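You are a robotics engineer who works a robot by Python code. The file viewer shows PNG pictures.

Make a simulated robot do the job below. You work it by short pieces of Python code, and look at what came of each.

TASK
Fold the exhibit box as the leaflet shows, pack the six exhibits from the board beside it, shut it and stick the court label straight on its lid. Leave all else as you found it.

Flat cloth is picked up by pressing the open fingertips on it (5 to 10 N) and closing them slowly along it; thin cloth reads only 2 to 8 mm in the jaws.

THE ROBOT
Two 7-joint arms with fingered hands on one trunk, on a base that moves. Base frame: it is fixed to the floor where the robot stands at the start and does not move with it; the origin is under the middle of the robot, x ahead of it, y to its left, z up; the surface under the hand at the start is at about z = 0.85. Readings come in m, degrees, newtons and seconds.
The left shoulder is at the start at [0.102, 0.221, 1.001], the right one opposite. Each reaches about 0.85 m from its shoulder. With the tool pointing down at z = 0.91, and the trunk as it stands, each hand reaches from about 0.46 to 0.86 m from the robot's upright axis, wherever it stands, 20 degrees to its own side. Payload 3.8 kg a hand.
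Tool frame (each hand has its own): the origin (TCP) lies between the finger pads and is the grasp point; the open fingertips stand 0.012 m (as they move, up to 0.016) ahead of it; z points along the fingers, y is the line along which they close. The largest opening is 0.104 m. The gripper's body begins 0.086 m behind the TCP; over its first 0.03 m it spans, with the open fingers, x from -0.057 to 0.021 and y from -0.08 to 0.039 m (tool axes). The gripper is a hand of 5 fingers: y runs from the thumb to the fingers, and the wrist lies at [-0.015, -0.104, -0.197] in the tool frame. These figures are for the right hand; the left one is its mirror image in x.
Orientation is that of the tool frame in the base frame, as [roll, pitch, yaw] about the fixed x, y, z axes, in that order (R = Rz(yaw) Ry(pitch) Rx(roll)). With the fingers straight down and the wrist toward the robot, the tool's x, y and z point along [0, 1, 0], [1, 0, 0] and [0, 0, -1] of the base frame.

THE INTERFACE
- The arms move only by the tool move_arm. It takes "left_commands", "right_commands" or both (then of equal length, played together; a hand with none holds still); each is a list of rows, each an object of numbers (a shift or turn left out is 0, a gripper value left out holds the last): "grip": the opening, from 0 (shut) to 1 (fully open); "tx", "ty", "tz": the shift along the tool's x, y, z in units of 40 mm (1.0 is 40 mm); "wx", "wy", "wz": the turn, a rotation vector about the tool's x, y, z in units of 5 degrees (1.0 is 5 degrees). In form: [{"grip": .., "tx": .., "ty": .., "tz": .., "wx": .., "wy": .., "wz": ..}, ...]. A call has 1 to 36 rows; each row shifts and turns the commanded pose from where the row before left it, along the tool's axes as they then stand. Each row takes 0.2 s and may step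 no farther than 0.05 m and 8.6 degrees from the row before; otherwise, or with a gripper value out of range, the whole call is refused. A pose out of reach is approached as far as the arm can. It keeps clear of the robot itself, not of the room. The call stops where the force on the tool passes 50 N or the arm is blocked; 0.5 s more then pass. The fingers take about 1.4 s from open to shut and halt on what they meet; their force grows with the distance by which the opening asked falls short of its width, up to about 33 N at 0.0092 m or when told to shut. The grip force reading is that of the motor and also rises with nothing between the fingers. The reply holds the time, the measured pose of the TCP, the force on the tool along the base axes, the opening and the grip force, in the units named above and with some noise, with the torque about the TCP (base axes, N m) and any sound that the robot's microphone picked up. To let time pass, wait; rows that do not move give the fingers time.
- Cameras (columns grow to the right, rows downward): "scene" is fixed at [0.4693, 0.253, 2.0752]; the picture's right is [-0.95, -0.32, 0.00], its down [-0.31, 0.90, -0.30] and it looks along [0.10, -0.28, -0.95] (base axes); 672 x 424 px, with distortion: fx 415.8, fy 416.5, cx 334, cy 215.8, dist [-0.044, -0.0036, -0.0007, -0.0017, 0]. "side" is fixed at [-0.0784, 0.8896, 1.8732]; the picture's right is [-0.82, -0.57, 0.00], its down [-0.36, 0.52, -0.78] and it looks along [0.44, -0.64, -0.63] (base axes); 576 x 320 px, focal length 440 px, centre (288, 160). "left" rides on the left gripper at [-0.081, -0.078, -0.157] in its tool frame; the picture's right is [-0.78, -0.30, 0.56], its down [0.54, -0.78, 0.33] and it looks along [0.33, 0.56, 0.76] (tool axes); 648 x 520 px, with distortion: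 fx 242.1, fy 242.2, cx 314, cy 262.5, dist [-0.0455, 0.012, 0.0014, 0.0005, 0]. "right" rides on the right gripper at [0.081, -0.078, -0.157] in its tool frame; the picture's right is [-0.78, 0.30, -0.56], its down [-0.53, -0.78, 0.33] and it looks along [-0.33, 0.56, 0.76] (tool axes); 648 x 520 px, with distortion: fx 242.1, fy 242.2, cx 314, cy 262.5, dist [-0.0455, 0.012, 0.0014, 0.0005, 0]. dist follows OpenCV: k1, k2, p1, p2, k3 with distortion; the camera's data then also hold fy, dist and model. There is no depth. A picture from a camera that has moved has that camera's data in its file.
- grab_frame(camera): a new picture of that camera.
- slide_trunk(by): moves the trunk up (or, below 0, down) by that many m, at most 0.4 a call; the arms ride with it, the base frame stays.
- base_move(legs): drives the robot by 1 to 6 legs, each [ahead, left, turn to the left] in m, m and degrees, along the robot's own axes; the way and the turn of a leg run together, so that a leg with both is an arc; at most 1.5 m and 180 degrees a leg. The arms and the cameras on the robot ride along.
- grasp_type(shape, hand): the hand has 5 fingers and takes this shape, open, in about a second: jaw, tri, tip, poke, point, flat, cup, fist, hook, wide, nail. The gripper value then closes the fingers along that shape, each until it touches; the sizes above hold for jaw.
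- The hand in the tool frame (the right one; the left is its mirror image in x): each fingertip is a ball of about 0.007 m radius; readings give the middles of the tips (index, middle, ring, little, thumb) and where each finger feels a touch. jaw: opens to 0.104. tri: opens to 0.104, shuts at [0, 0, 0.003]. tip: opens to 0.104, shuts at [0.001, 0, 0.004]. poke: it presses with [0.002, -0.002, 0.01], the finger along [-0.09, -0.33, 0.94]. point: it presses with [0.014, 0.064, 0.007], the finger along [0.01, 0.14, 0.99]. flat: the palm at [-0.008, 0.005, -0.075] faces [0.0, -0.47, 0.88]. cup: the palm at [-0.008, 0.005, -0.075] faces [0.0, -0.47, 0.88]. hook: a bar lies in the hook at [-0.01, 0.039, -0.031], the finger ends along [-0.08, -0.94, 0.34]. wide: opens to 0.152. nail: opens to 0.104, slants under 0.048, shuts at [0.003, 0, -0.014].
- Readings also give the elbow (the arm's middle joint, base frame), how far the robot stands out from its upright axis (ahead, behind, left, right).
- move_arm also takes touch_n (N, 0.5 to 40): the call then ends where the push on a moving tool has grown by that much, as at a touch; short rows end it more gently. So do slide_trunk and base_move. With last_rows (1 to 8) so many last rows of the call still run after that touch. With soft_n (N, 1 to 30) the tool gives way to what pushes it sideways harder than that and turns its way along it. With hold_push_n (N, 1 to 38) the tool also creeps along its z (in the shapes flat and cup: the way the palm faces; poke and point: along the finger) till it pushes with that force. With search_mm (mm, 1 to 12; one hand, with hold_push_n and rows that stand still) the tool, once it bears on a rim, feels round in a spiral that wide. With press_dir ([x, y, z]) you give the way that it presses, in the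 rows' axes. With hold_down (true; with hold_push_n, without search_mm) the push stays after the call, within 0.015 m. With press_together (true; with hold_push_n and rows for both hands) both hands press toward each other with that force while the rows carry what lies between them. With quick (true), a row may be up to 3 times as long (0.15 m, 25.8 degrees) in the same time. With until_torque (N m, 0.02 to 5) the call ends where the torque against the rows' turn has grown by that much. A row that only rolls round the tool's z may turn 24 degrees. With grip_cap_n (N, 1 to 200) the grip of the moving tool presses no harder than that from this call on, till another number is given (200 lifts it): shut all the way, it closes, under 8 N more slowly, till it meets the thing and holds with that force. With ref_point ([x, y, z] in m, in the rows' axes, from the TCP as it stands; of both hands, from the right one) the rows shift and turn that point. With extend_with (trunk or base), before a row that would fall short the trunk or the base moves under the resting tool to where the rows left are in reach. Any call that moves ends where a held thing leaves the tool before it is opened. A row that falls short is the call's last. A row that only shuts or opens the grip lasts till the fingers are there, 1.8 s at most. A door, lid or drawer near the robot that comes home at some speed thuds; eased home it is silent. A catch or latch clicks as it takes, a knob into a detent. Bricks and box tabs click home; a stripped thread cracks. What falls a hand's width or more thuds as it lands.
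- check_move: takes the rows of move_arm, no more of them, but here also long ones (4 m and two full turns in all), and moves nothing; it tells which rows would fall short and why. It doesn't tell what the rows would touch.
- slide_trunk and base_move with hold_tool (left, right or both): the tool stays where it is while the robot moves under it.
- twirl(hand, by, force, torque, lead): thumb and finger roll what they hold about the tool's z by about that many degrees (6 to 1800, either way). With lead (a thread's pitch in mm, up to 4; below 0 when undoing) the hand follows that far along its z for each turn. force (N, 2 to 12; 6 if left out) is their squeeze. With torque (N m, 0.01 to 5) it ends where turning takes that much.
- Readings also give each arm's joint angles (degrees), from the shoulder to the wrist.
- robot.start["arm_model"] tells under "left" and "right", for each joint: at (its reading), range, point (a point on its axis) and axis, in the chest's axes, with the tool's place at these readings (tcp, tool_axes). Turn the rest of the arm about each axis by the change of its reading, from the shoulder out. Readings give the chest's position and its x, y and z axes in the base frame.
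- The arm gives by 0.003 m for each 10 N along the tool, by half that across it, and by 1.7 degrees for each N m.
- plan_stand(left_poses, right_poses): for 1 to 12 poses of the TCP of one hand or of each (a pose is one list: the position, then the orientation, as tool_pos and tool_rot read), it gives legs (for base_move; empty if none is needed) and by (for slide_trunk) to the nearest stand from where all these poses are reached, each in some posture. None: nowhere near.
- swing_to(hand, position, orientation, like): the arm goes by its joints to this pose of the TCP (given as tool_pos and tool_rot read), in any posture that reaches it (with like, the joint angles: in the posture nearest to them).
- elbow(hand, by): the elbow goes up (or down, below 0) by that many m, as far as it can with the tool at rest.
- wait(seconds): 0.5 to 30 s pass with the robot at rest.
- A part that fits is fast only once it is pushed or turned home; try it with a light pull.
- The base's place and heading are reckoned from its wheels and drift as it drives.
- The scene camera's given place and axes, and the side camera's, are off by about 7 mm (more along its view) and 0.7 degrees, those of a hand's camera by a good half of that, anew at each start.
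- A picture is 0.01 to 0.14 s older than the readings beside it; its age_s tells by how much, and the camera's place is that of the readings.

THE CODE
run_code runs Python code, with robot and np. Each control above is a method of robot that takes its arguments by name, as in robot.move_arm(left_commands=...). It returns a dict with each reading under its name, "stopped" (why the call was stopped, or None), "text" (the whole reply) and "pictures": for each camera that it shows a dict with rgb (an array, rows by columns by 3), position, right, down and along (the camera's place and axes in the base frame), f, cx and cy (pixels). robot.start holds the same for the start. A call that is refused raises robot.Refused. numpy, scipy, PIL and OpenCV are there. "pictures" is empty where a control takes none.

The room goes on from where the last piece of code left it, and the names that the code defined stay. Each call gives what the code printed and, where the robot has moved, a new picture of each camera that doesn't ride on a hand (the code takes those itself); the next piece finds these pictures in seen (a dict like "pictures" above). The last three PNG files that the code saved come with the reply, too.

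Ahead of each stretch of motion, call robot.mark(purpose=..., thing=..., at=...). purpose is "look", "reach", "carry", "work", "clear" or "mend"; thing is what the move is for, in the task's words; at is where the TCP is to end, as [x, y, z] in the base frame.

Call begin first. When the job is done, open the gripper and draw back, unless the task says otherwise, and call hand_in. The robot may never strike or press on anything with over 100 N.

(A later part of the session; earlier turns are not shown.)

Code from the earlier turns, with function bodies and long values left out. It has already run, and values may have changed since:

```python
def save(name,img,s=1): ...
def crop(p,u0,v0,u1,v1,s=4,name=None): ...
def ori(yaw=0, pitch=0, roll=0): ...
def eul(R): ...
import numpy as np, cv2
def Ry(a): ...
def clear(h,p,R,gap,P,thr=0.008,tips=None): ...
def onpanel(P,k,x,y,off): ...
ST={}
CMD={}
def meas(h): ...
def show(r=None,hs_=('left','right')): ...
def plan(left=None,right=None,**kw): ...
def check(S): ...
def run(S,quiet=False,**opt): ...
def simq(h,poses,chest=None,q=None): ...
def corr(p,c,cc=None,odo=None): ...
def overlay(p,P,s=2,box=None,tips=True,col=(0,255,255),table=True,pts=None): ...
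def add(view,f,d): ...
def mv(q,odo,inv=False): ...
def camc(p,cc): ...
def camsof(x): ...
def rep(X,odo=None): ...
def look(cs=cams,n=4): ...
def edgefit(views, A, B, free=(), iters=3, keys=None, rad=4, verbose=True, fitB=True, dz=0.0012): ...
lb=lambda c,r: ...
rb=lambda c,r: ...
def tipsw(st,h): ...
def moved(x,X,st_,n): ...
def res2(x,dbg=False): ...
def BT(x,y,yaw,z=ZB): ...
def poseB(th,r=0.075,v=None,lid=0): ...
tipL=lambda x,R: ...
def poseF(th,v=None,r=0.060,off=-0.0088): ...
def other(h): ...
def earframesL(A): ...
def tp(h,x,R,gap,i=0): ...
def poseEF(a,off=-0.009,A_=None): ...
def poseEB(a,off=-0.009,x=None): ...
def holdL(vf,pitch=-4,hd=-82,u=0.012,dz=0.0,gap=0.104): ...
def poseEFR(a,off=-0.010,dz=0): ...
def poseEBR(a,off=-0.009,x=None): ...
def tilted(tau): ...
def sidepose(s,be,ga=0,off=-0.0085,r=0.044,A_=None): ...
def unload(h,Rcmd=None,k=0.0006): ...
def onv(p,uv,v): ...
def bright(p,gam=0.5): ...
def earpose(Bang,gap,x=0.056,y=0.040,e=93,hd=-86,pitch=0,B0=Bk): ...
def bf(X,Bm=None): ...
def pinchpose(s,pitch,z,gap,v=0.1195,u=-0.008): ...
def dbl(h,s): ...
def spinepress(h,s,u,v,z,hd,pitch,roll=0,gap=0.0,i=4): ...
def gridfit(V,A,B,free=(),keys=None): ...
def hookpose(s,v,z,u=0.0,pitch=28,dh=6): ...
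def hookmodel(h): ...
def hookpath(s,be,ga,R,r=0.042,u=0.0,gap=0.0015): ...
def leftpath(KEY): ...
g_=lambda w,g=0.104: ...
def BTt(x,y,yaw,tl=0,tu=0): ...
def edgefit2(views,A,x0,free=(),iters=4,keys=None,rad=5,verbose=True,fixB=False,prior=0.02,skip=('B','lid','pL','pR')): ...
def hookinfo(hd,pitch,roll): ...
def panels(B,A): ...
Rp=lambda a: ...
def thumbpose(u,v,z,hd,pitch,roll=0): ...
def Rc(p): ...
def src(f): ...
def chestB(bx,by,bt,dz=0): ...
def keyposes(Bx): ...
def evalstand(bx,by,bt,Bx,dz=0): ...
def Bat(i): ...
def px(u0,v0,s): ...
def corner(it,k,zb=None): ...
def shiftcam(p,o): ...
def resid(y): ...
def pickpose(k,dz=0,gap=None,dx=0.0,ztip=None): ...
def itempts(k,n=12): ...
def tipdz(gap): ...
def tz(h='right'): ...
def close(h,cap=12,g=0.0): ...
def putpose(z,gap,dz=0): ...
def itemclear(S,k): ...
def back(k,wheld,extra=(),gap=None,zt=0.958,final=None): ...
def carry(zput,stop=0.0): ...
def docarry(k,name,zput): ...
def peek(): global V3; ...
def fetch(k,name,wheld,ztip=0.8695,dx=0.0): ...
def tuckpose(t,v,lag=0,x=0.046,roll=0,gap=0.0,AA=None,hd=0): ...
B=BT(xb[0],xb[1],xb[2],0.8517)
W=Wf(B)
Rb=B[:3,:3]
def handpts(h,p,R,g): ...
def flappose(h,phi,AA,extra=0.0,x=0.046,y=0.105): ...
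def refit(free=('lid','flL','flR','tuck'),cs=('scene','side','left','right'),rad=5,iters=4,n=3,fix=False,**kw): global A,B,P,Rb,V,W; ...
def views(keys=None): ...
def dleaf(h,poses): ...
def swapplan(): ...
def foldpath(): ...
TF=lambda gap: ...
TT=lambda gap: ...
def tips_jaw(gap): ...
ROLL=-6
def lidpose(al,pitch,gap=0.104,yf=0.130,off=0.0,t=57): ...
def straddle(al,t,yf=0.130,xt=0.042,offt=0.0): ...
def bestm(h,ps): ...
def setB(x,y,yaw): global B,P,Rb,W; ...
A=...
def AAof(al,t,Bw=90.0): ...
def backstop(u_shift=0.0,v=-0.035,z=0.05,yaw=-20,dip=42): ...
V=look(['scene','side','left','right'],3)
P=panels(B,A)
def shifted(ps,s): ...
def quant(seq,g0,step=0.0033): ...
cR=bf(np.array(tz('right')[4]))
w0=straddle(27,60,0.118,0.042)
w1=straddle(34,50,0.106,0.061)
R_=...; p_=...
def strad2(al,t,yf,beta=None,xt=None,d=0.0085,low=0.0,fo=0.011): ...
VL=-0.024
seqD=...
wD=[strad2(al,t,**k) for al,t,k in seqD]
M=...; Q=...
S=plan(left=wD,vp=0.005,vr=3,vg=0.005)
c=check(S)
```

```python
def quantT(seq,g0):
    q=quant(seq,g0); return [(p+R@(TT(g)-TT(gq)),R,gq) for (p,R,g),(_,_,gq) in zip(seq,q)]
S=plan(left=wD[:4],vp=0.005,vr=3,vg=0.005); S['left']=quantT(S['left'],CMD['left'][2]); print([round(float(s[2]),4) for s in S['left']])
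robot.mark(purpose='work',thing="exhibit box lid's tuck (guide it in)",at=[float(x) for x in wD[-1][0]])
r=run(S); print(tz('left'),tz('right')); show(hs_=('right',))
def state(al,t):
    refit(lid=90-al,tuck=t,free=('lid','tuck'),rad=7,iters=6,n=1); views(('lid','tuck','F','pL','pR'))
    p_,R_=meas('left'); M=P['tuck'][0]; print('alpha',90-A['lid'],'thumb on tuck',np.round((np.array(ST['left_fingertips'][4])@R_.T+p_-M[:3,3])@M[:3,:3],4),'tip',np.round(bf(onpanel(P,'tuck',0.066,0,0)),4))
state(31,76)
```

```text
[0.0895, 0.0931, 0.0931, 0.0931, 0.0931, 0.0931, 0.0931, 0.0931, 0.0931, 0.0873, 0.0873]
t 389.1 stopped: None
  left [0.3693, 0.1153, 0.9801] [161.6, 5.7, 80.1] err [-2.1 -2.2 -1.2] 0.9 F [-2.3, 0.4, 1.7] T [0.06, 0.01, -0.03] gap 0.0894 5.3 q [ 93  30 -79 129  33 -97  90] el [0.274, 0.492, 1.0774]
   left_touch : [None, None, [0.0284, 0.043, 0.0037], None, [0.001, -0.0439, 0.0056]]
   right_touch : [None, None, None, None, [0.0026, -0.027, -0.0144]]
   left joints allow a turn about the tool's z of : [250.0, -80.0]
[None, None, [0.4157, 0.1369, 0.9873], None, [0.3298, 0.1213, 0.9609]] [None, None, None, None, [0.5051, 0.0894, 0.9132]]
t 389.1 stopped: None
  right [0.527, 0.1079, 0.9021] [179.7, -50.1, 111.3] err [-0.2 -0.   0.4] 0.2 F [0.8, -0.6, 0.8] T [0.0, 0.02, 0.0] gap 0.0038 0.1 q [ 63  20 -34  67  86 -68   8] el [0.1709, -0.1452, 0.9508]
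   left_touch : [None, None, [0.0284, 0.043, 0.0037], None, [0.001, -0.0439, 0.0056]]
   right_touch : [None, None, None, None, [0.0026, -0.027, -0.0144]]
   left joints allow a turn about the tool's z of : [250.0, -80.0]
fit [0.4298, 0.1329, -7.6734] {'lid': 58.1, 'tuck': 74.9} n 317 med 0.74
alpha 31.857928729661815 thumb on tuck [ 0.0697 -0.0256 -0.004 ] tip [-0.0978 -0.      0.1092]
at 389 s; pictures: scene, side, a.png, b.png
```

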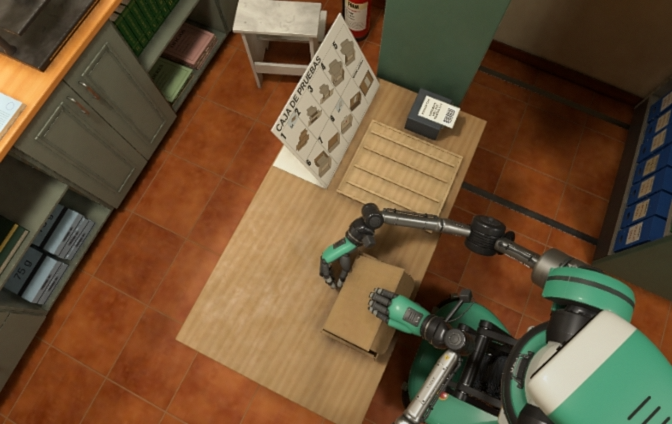

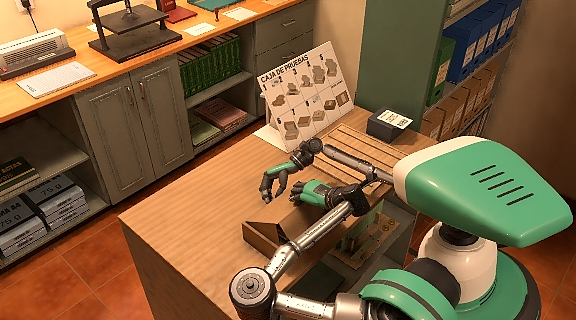

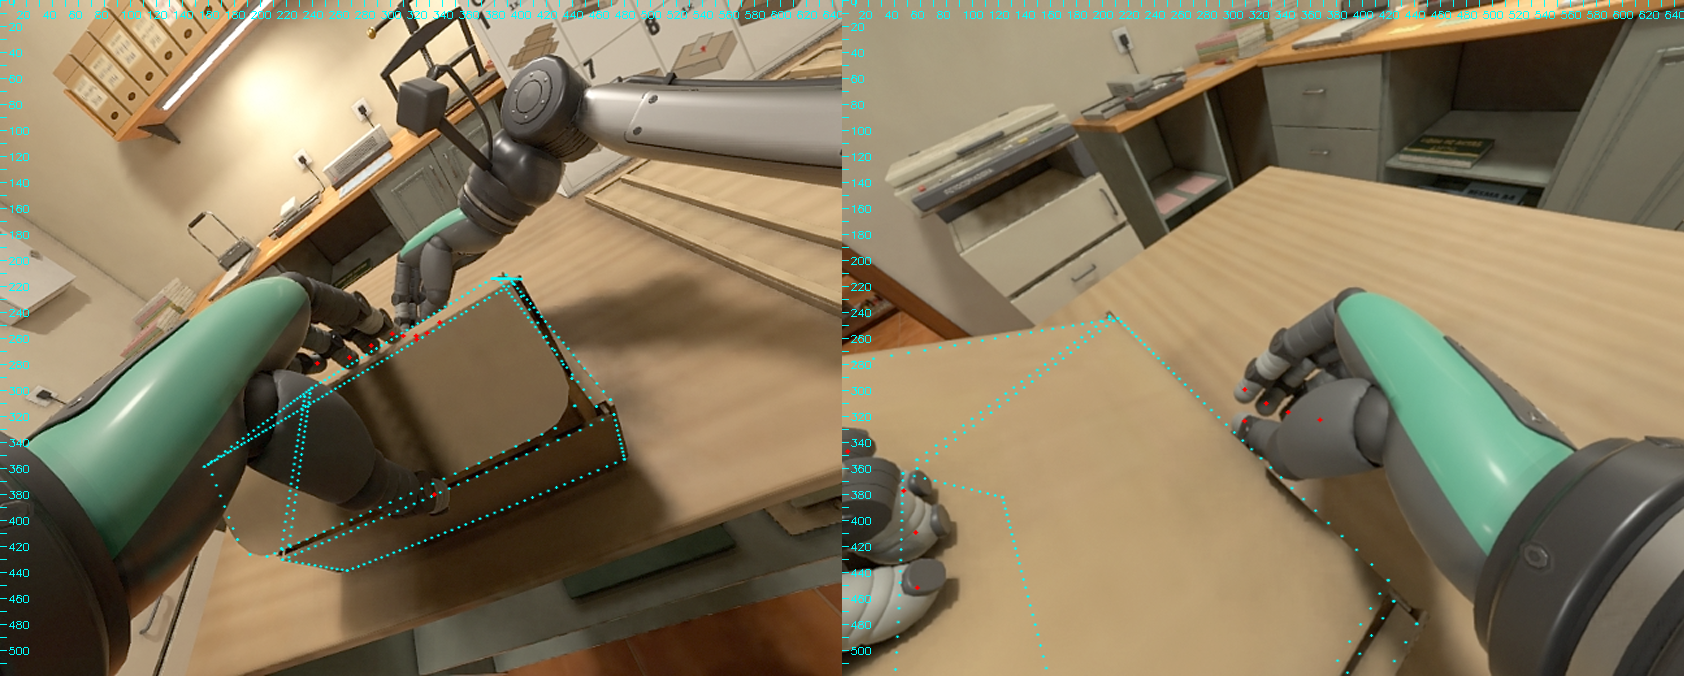

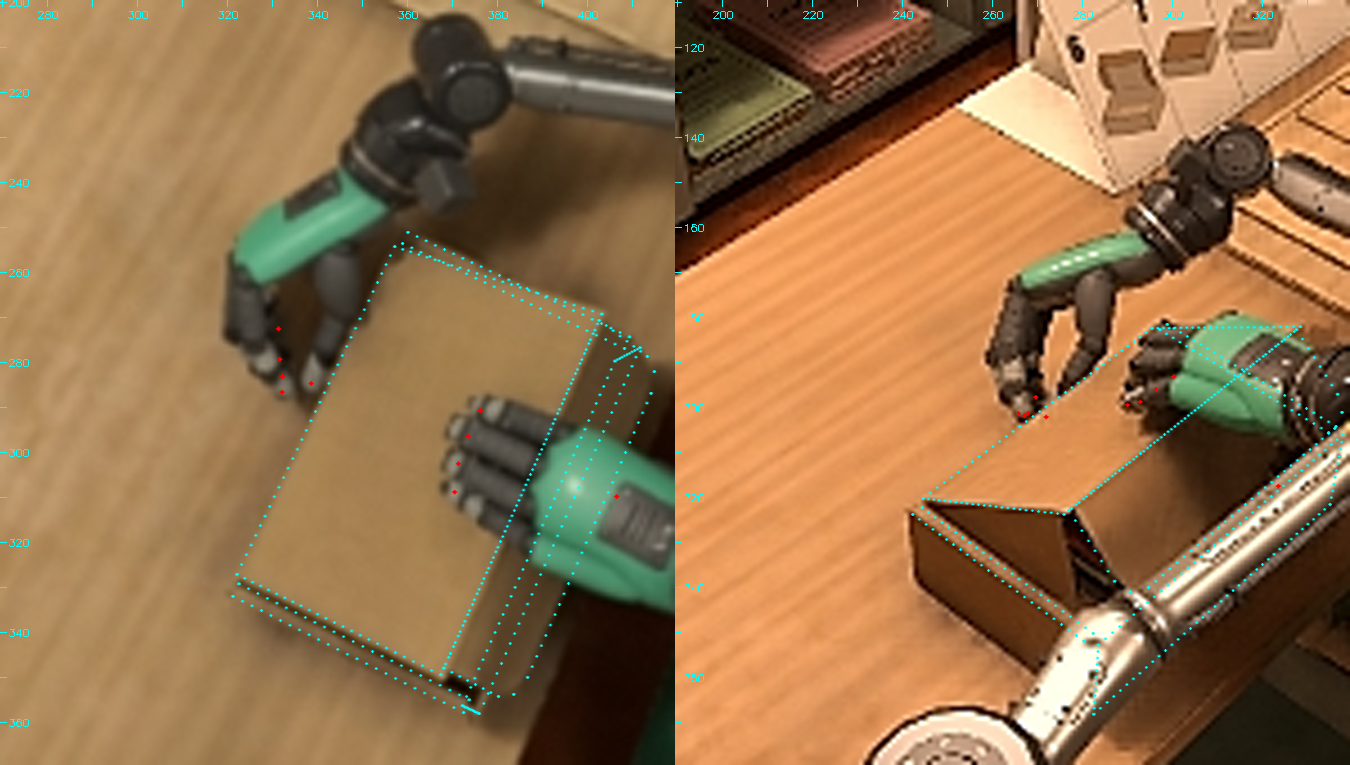

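```python
wD2=[strad2(33,90,yf=0.108,beta=2,low=0.0015),strad2(33,100,yf=0.106,beta=10),strad2(32.5,109,yf=0.106,xt=0.062)]
S=plan(left=wD2,vp=0.005,vr=3,vg=0.005); S['left']=quantT(S['left'],CMD['left'][2]); print([round(float(s[2]),4) for s in S['left']])
r=run(S); print(tz('left'),tz('right')); show(hs_=('right',))
state(32,104)
```

```text
[0.0873, 0.0839, 0.0839, 0.0758, 0.0709, 0.0709, 0.0648]
t 390.6 stopped: stopped in row 5 (left hand): the held thing left the tool; the commanded pose is now the measured one
  left [0.3791, 0.114, 0.9763] [154.0, 5.5, 79.6] err [0. 0. 0.] 0.0 F [0.1, 0.7, 1.3] T [0.04, -0.06, 0.02] gap 0.079 10.8 q [ 93  30 -84 131  23 -96  93] el [0.275, 0.4959, 1.0713]
   left_touch : [[-0.0063, 0.0408, 0.0066], [0.0118, 0.0417, 0.0069], None, None, [0.0011, -0.0372, 0.0049]]
   right_touch : [None, None, None, None, [0.004, -0.0267, -0.0143]]
   left joints allow a turn about the tool's z of : [260.0, -70.0]
   stopped in row 5 (left hand) : the held thing left the tool; the commanded pose is now the measured one
[[0.4171, 0.1018, 0.9888], [0.4213, 0.1194, 0.9872], None, None, [0.3482, 0.1188, 0.9556]] [None, None, None, None, [0.5055, 0.0903, 0.9143]]
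t 390.6 stopped: stopped in row 5 (left hand): the held thing left the tool; the commanded pose is now the measured one
  right [0.5274, 0.1078, 0.9021] [179.7, -50.1, 111.3] err [ 0.2 -0.1  0.4] 0.2 F [2.2, -0.9, -0.2] T [-0.02, 0.02, 0.01] gap 0.0023 0.0 q [ 63  20 -34  67  86 -68   8] el [0.1709, -0.1452, 0.9508]
   left_touch : [[-0.0063, 0.0408, 0.0066], [0.0118, 0.0417, 0.0069], None, None, [0.0011, -0.0372, 0.0049]]
   right_touch : [None, None, None, None, [0.004, -0.0267, -0.0143]]
   left joints allow a turn about the tool's z of : [260.0, -70.0]
   stopped in row 5 (left hand) : the held thing left the tool; the commanded pose is now the measured one
fit [0.4318, 0.1316, -7.4674] {'lid': 67.1, 'tuck': 115.4} n 327 med 0.99
alpha 22.912468277020437 thumb on tuck [ 0.0291 -0.0247 -0.0275] tip [-0.0577 -0.      0.0672]
at 391 s; pictures: scene, side, a.png, b.png
```

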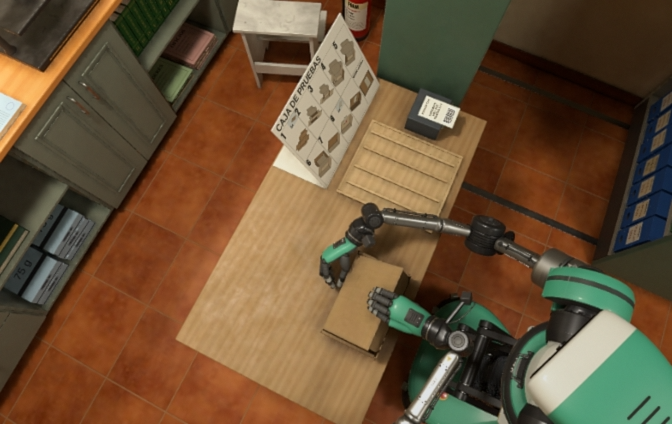

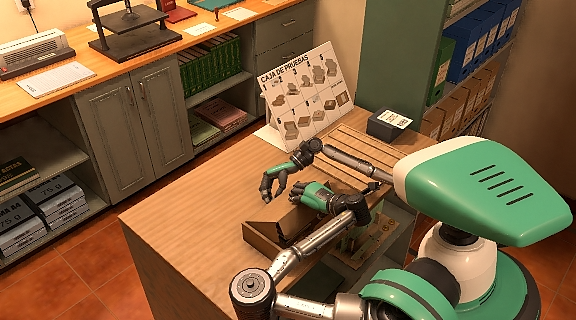

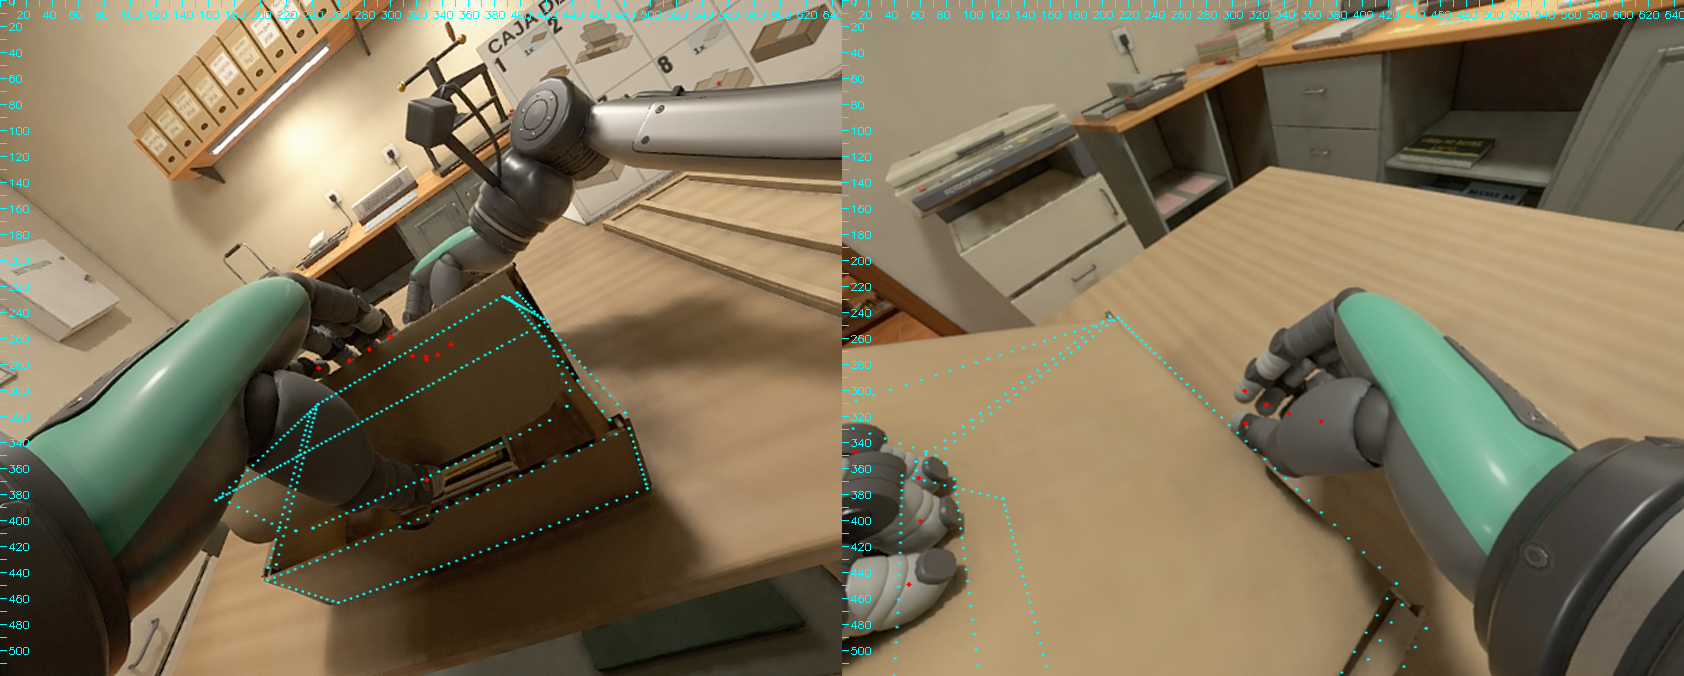

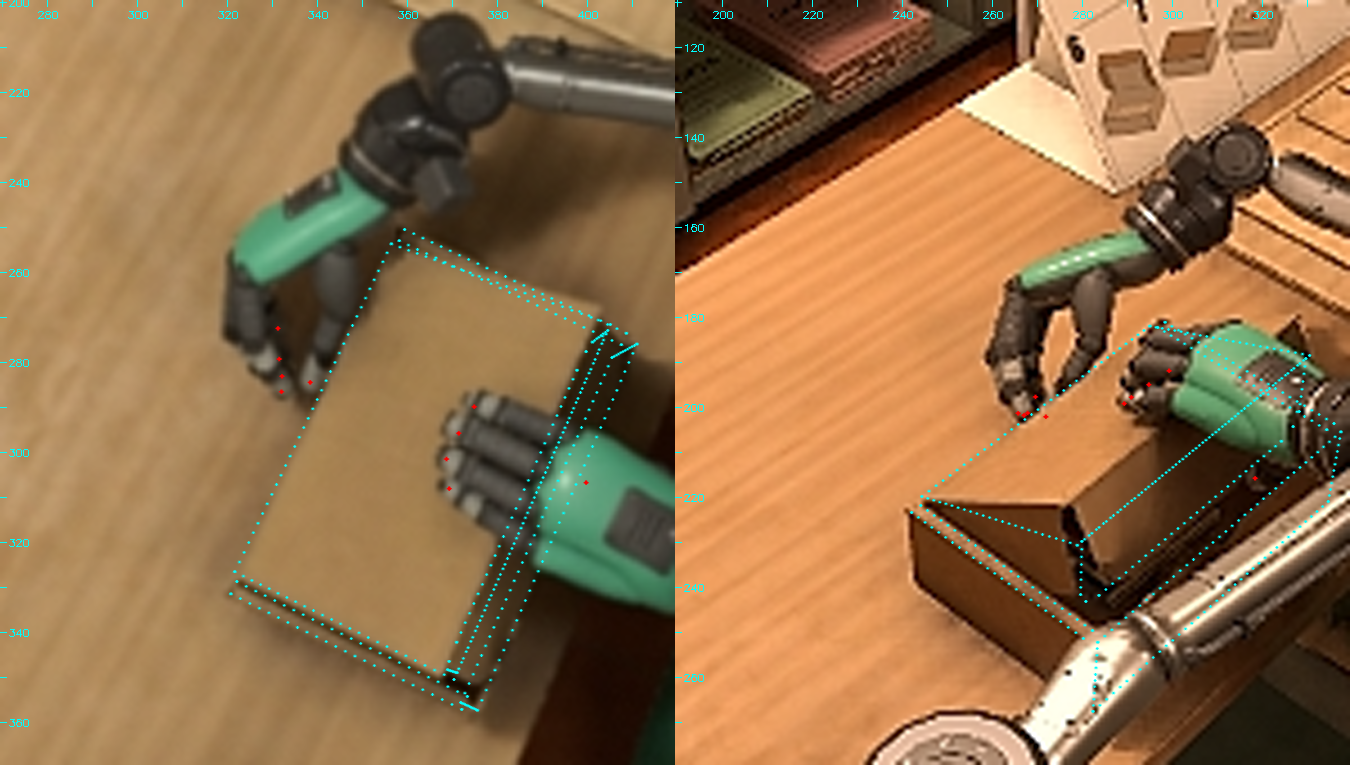

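```python
setB(0.4305,0.1325,-7.6)
refit(lid=56.5,tuck=91,free=('lid','tuck'),rad=4,iters=5,n=2)
Q={k:P[k] for k in('lid','tuck','F')}
save('a.png',overlay(bright(V['left'],0.55),Q,4,(160,190,520,470),table=False))
save('b.png',overlay(bright(V['side'],0.6),Q,8,(230,165,355,280),table=False))
p_,R_=meas('left'); M=P['tuck'][0]; tipsL=np.array(ST['left_fingertips'])@R_.T+p_
print('alpha',90-A['lid'],'thumb on tuck',np.round((tipsL[4]-M[:3,3])@M[:3,:3],4),'tip',np.round(bf(onpanel(P,'tuck',0.066,0,0)),4),np.round(bf(tipsL),4),np.round(bf(np.array(tz('left')[4])),4),ST['left_fingertips'],CMD['left'][2])
```

```text
fit [0.4305, 0.1322, -7.5139] {'lid': 58.8, 'tuck': 97.2} n 320 med 0.99
alpha 31.21694760619166 thumb on tuck [ 0.0597 -0.0252 -0.0116] tip [-0.0773  0.      0.0925] [[-0.0063 -0.0316  0.1417]
 [-0.0045 -0.0141  0.1406]
 [-0.0042  0.0023  0.1411]
 [-0.0123  0.0179  0.152 ]
 [-0.0853 -0.0252  0.1029]] [-0.0798 -0.0241  0.1039] [[-0.0063, 0.0455, 0.0037], [0.0113, 0.0466, 0.0036], [0.0276, 0.047, 0.0015], [0.0416, 0.0444, -0.0134], [-0.0002, -0.0425, 0.0035]] 0.06476206114517992
at 391 s; pictures: a.png, b.png
```

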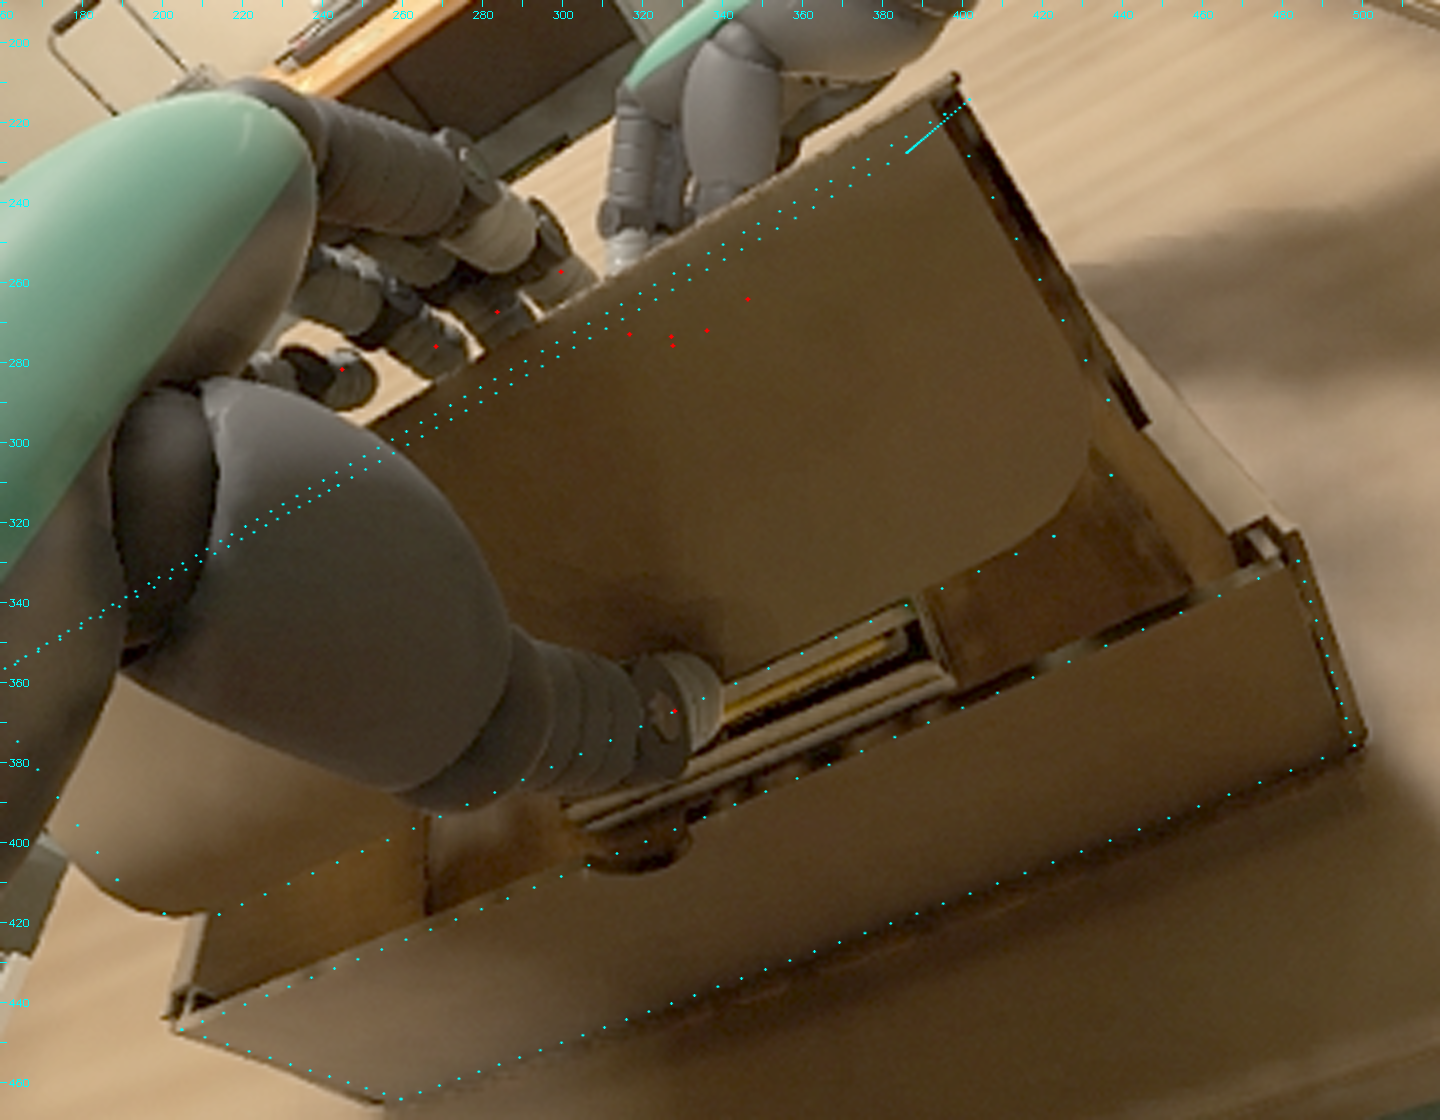

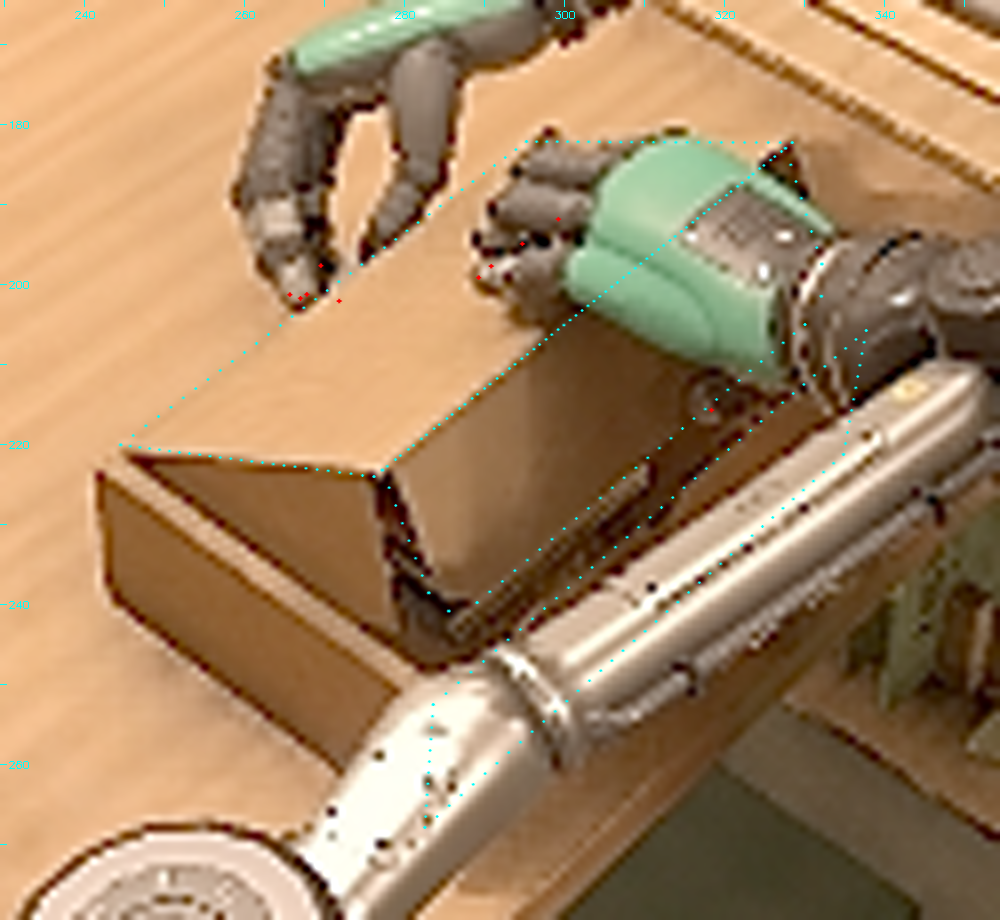

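```python
def two(Xt,Xf,v=-0.024):
    Xt=W(Xt[0],v,Xt[1]); Xf=W(Xf[0],v,Xf[1]); dd=Rb.T@(Xf-Xt); pitch=np.degrees(np.arctan2(dd[2],dd[0])); gap=np.linalg.norm(dd)-0.0155; R=Rb@ori(0,pitch)@Ry(ROLL)
    return (Xf-R@TF(gap),R,gap)
CMD['left'][2]=0.0709
wE=[two((-0.0785,0.1012),(-0.006,0.1395)),two((-0.0755,0.098),(-0.0075,0.135)),two((-0.0760,0.094),(-0.011,0.127)),two((-0.0785,0.089),(-0.013,0.1165))]
print([(np.round(bf(w[0]),4),round(w[2],4),np.round(eul(Rb.T@w[1]))) for w in wE],np.round(bf(CMD['left'][0]),4))
S=plan(left=wE,vp=0.004,vr=3,vg=0.004); S['left']=quantT(S['left'],CMD['left'][2]); print([round(float(s[2]),4) for s in S['left']]); c=check(S)
robot.mark(purpose='work',thing='exhibit box lid (shut, tuck inside)',at=[float(x) for x in wE[-1][0]])
r=run(S); print(tz('left'),tz('right')); show(hs_=('right',))
V=look(['scene','side','left','right'],2)
save('a.png',crop(bright(V['left'],0.55),160,190,520,470,4)); save('b.png',crop(bright(V['side'],0.6),230,165,355,280,8))
p_,R_=meas('left'); print(np.round(bf(np.array(ST['left_fingertips'])@R_.T+p_),4))
```

```text
[(array([-0.0437, -0.0236,  0.1235]), np.float64(0.0665), array([152.,   5.,  87.])), (array([-0.0429, -0.0236,  0.1197]), np.float64(0.0619), array([151.,   5.,  87.])), (array([-0.0449, -0.0236,  0.1137]), np.float64(0.0574), array([153.,   5.,  87.])), (array([-0.0469, -0.0236,  0.1061]), np.float64(0.0555), array([157.,   6.,  88.]))] [-0.0486 -0.0248  0.1246]
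[0.0709, 0.067, 0.0634, 0.0634, 0.0634, 0.0555, 0.0555, 0.0555]
check 8 rows: every row is in reach
left fingertips at the last pose, as now bent (base frame): [[0.419, 0.103, 0.968], [0.423, 0.12, 0.968], [0.428, 0.137, 0.97], [0.422, 0.153, 0.979], [0.348, 0.119, 0.938]]
t 393.2 stopped: None
  left [0.3805, 0.1148, 0.9594] [156.7, 5.6, 80.1] err [-0.4 -0.1  1.6] 0.4 F [-3.4, -1.2, 2.9] T [0.03, -0.18, 0.04] gap 0.062 5.5 q [ 92  30 -84 130  24 -95  93] el [0.2762, 0.4948, 1.0659]
   left_touch : [[-0.0049, 0.0323, 0.0084], [0.0154, 0.0364, 0.0116], None, None, [0.0012, -0.0329, 0.0062]]
   right_touch : [None, None, None, None, [0.0028, -0.0273, -0.0143]]
   left joints allow a turn about the tool's z of : [260.0, -70.0]
[[0.4122, 0.1048, 0.9649], [0.4207, 0.1237, 0.9616], None, None, [0.353, 0.119, 0.9407]] [None, None, None, None, [0.5051, 0.0898, 0.9137]]
t 393.2 stopped: None
  right [0.5273, 0.1082, 0.9024] [179.9, -50.1, 111.1] err [0.1 0.3 0.7] 0.1 F [3.2, 0.9, 0.4] T [0.0, 0.07, 0.06] gap 0.0039 0.0 q [ 63  20 -34  67  86 -68   8] el [0.1725, -0.1447, 0.9525]
   left_touch : [[-0.0049, 0.0323, 0.0084], [0.0154, 0.0364, 0.0116], None, None, [0.0012, -0.0329, 0.0062]]
   right_touch : [None, None, None, None, [0.0028, -0.0273, -0.0143]]
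   left joints allow a turn about the tool's z of : [260.0, -70.0]
[[-0.0135 -0.0299  0.1188]
 [-0.0111 -0.0137  0.1184]
 [-0.003   0.0037  0.1219]
 [-0.0171  0.0191  0.1274]
 [-0.081  -0.0225  0.0904]]
at 393 s; pictures: scene, side, a.png, b.png
```

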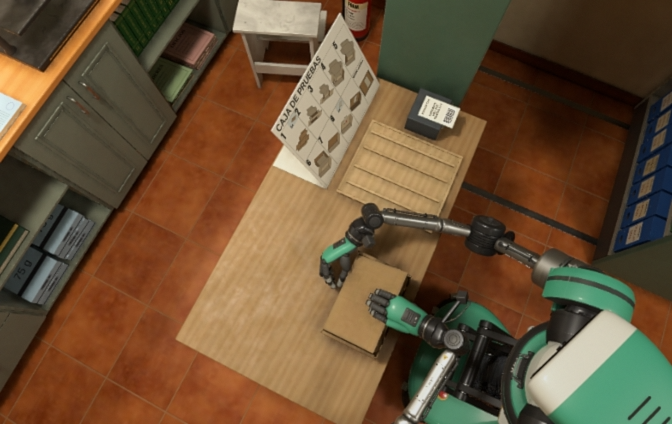

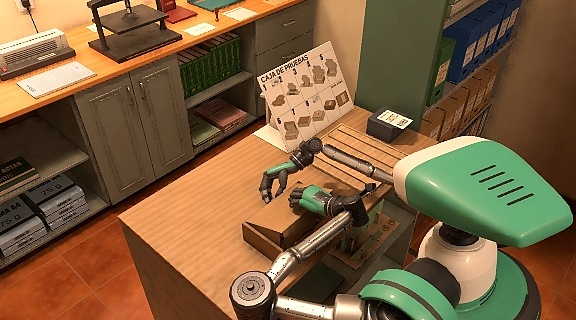

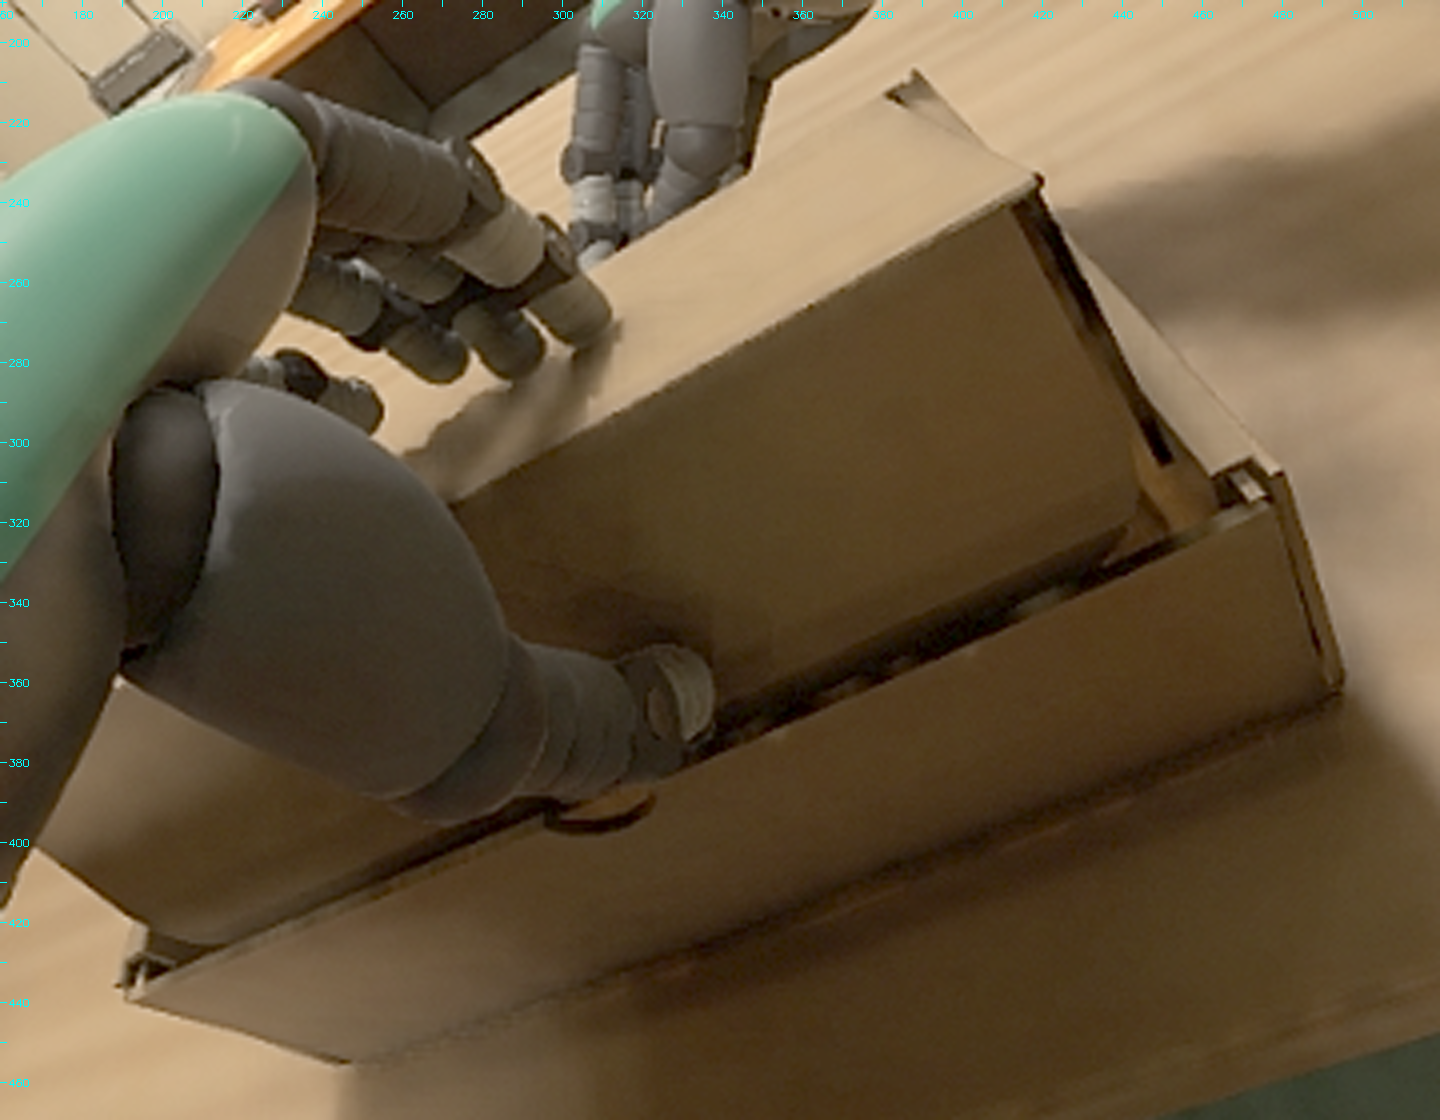

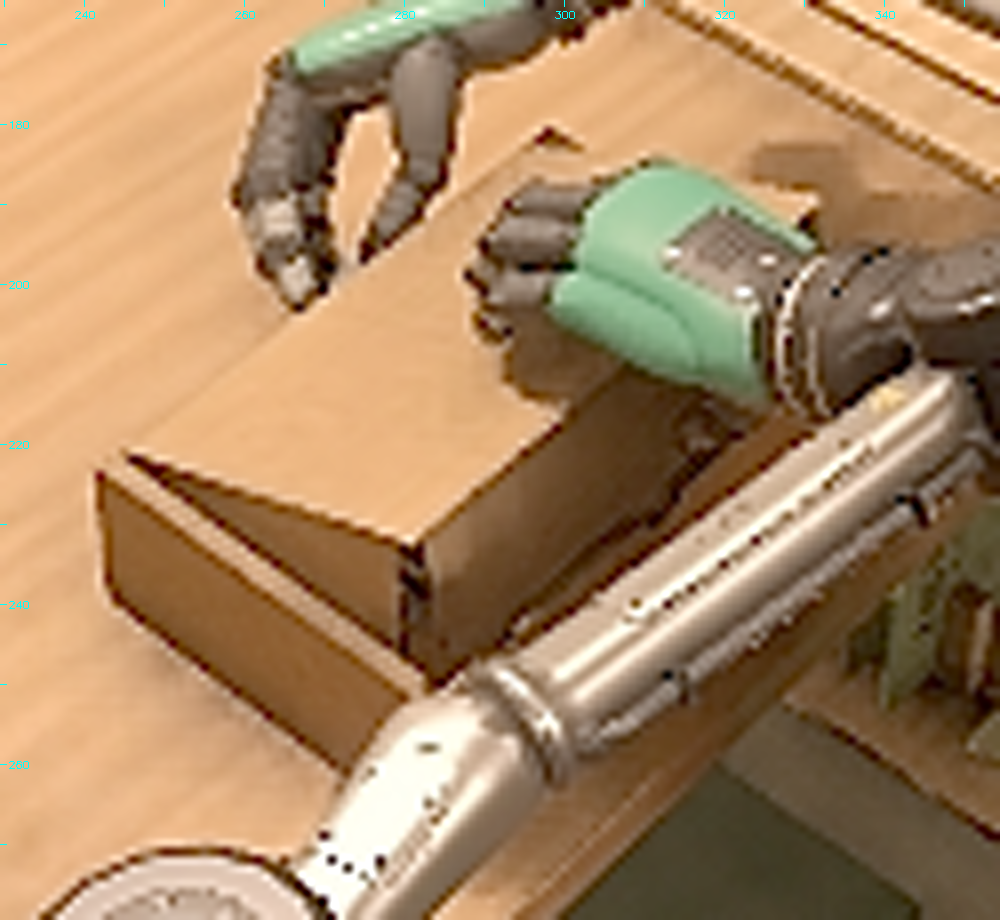

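```python
wF=[two((-0.082,0.089),(-0.016,0.1105)),two((-0.103,0.088),(-0.023,0.102)),two((-0.126,0.074),(-0.034,0.0925)),two((-0.135,0.066),(-0.040,0.0855))]
print([(np.round(bf(w[0]),4),round(w[2],4),np.round(eul(Rb.T@w[1]))) for w in wF])
S=plan(left=wF,vp=0.005,vr=3,vg=0.006); S['left']=quant(S['left'],CMD['left'][2]); print([round(float(s[2]),4) for s in S['left']]); c=check(S)
if 'every row' in c['text']:
    robot.mark(purpose='work',thing='exhibit box lid (press shut)',at=[float(x) for x in wF[-1][0]])
    r=run(S); print(tz('left'),tz('right')); show(hs_=('right',))
    V=look(['scene','side','left','right'],2)
    save('a.png',np.hstack([crop(bright(V['left'],0.6),160,150,520,450,2.6),crop(bright(V['right'],0.6),0,220,480,520,2.6)])); save('b.png',crop(bright(V['side'],0.6),230,165,355,280,8))
    p_,R_=meas('left'); print(np.round(bf(np.array(ST['left_fingertips'])@R_.T+p_),4))
```

```text
[(array([-0.0498, -0.0236,  0.1031]), np.float64(0.0539), array([162.,   6.,  88.])), (array([-0.0634, -0.0236,  0.0985]), np.float64(0.0657), array([170.,   6.,  89.])), (array([-0.0804, -0.0236,  0.0867]), np.float64(0.0783), array([169.,   6.,  89.])), (array([-0.088 , -0.0236,  0.0792]), np.float64(0.0815), array([168.,   6.,  89.]))]
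[0.0555, 0.0555, 0.0555, 0.0599, 0.0637, 0.0671, 0.0671, 0.0728, 0.0728, 0.0728, 0.0728, 0.0815, 0.0815]
check 13 rows: every row is in reach
left fingertips at the last pose, as now bent (base frame): [[0.375, 0.109, 0.933], [0.379, 0.126, 0.933], [0.389, 0.142, 0.935], [0.379, 0.159, 0.944], [0.304, 0.126, 0.919]]
t 396.3 stopped: None
  left [0.3405, 0.1201, 0.931] [168.2, 6.1, 81.3] err [ 0.3 -0.2  0.1] 0.3 F [-0.1, 0.0, 1.6] T [0.03, -0.08, -0.01] gap 0.082 0.0 q [ 88  30 -81 132  34 -99  93] el [0.2717, 0.4932, 1.0487]
   left_touch : [None, [0.0146, 0.0526, 0.0117], None, None, None]
   left joints allow a turn about the tool's z of : [260.0, -70.0]
[None, [0.3959, 0.1262, 0.9288], None, None, None] []
t 396.3 stopped: None
  right [0.527, 0.1079, 0.902] [179.7, -50.1, 111.3] err [-0.2 -0.   0.3] 0.2 F [0.9, -0.4, 0.1] T [-0.03, 0.01, 0.02] gap 0.0046 0.0 q [ 63  20 -34  67  86 -68   8] el [0.1706, -0.1425, 0.9508]
   left_touch : [None, [0.0146, 0.0526, 0.0117], None, None, None]
   left joints allow a turn about the tool's z of : [260.0, -70.0]
[[-0.0399 -0.0296  0.086 ]
 [-0.0372 -0.0131  0.085 ]
 [-0.0405  0.004   0.0858]
 [-0.0417  0.0191  0.1001]
 [-0.134  -0.0239  0.0668]]
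at 396 s; pictures: scene, side, b.png
```

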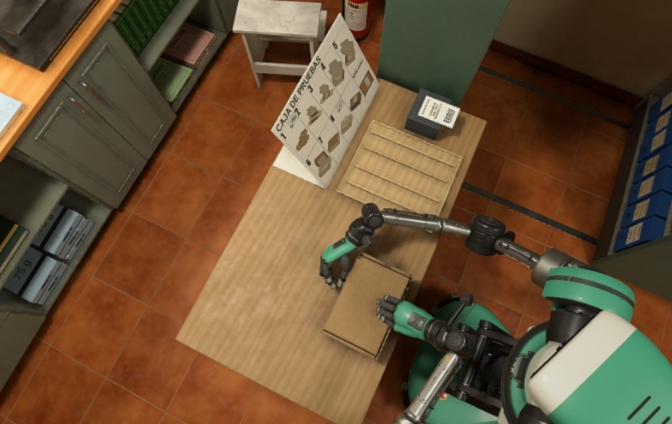

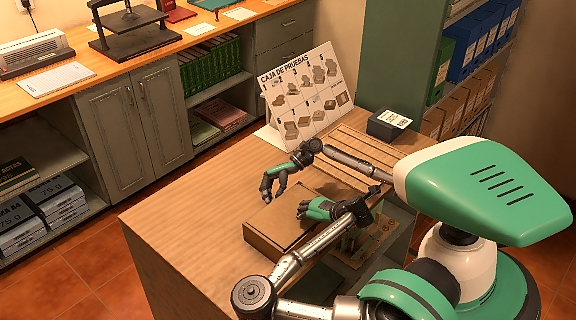

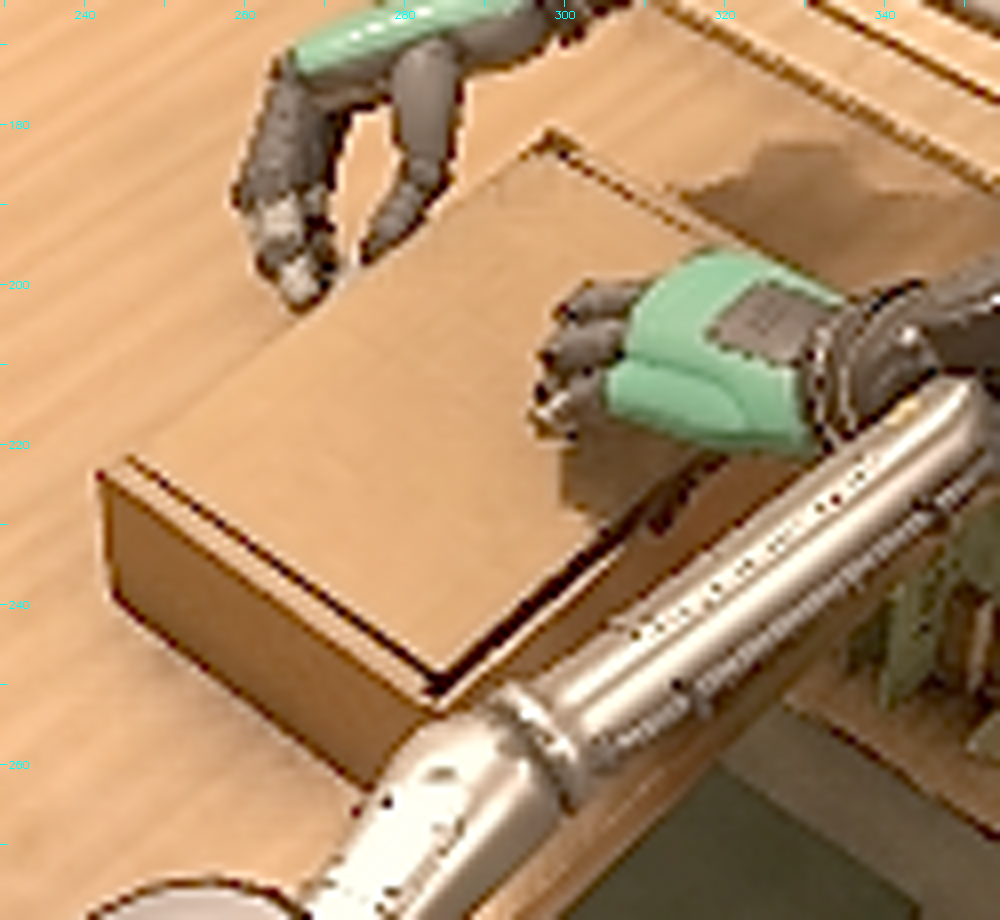

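```python
p,R,g=CMD['left']
S={'left':[(p+[0,0,-0.0012*(i+1)],R,g) for i in range(9)]}
r=run(S,touch_n=4.5); print(tz('left'))
V=look(['scene','side','left','right'],2)
save('a.png',crop(bright(V['left'],0.6),160,150,520,450,3.5)); save('b.png',crop(bright(V['side'],0.6),230,165,355,280,8)); save('c.png',crop(bright(V['right'],0.6),0,220,480,520,2.6))
p_,R_=meas('left'); print(np.round(bf(np.array(ST['left_fingertips'])@R_.T+p_),4))
```

```text
t 398.4 stopped: stopped in row 8 (left hand): the force on the tool changed by as much as was asked; the commanded pose now lies on the row's line, as far along as the tool got
  left [0.3402, 0.1199, 0.9256] [168.1, 6.1, 81.2] err [0. 0. 0.] 0.0 F [1.3, -0.3, 1.9] T [-0.02, -0.08, 0.01] gap 0.0806 0.0 q [ 87  30 -82 132  32 -98  94] el [0.2743, 0.492, 1.0469]
   left_touch : [None, [0.0149, 0.051, 0.011], None, None, None]
   left joints allow a turn about the tool's z of : [260.0, -70.0]
   stopped in row 8 (left hand) : the force on the tool changed by as much as was asked; the commanded pose now lies on the row's line, as far along as the tool got
[None, [0.394, 0.1265, 0.9238], None, None, None]
[[-0.0402 -0.0299  0.0806]
 [-0.0384 -0.0133  0.0803]
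 [-0.0408  0.0037  0.0805]
 [-0.0419  0.0188  0.0948]
 [-0.1349 -0.0236  0.0608]]
at 398 s; pictures: scene, side, a.png, b.png, c.png
```

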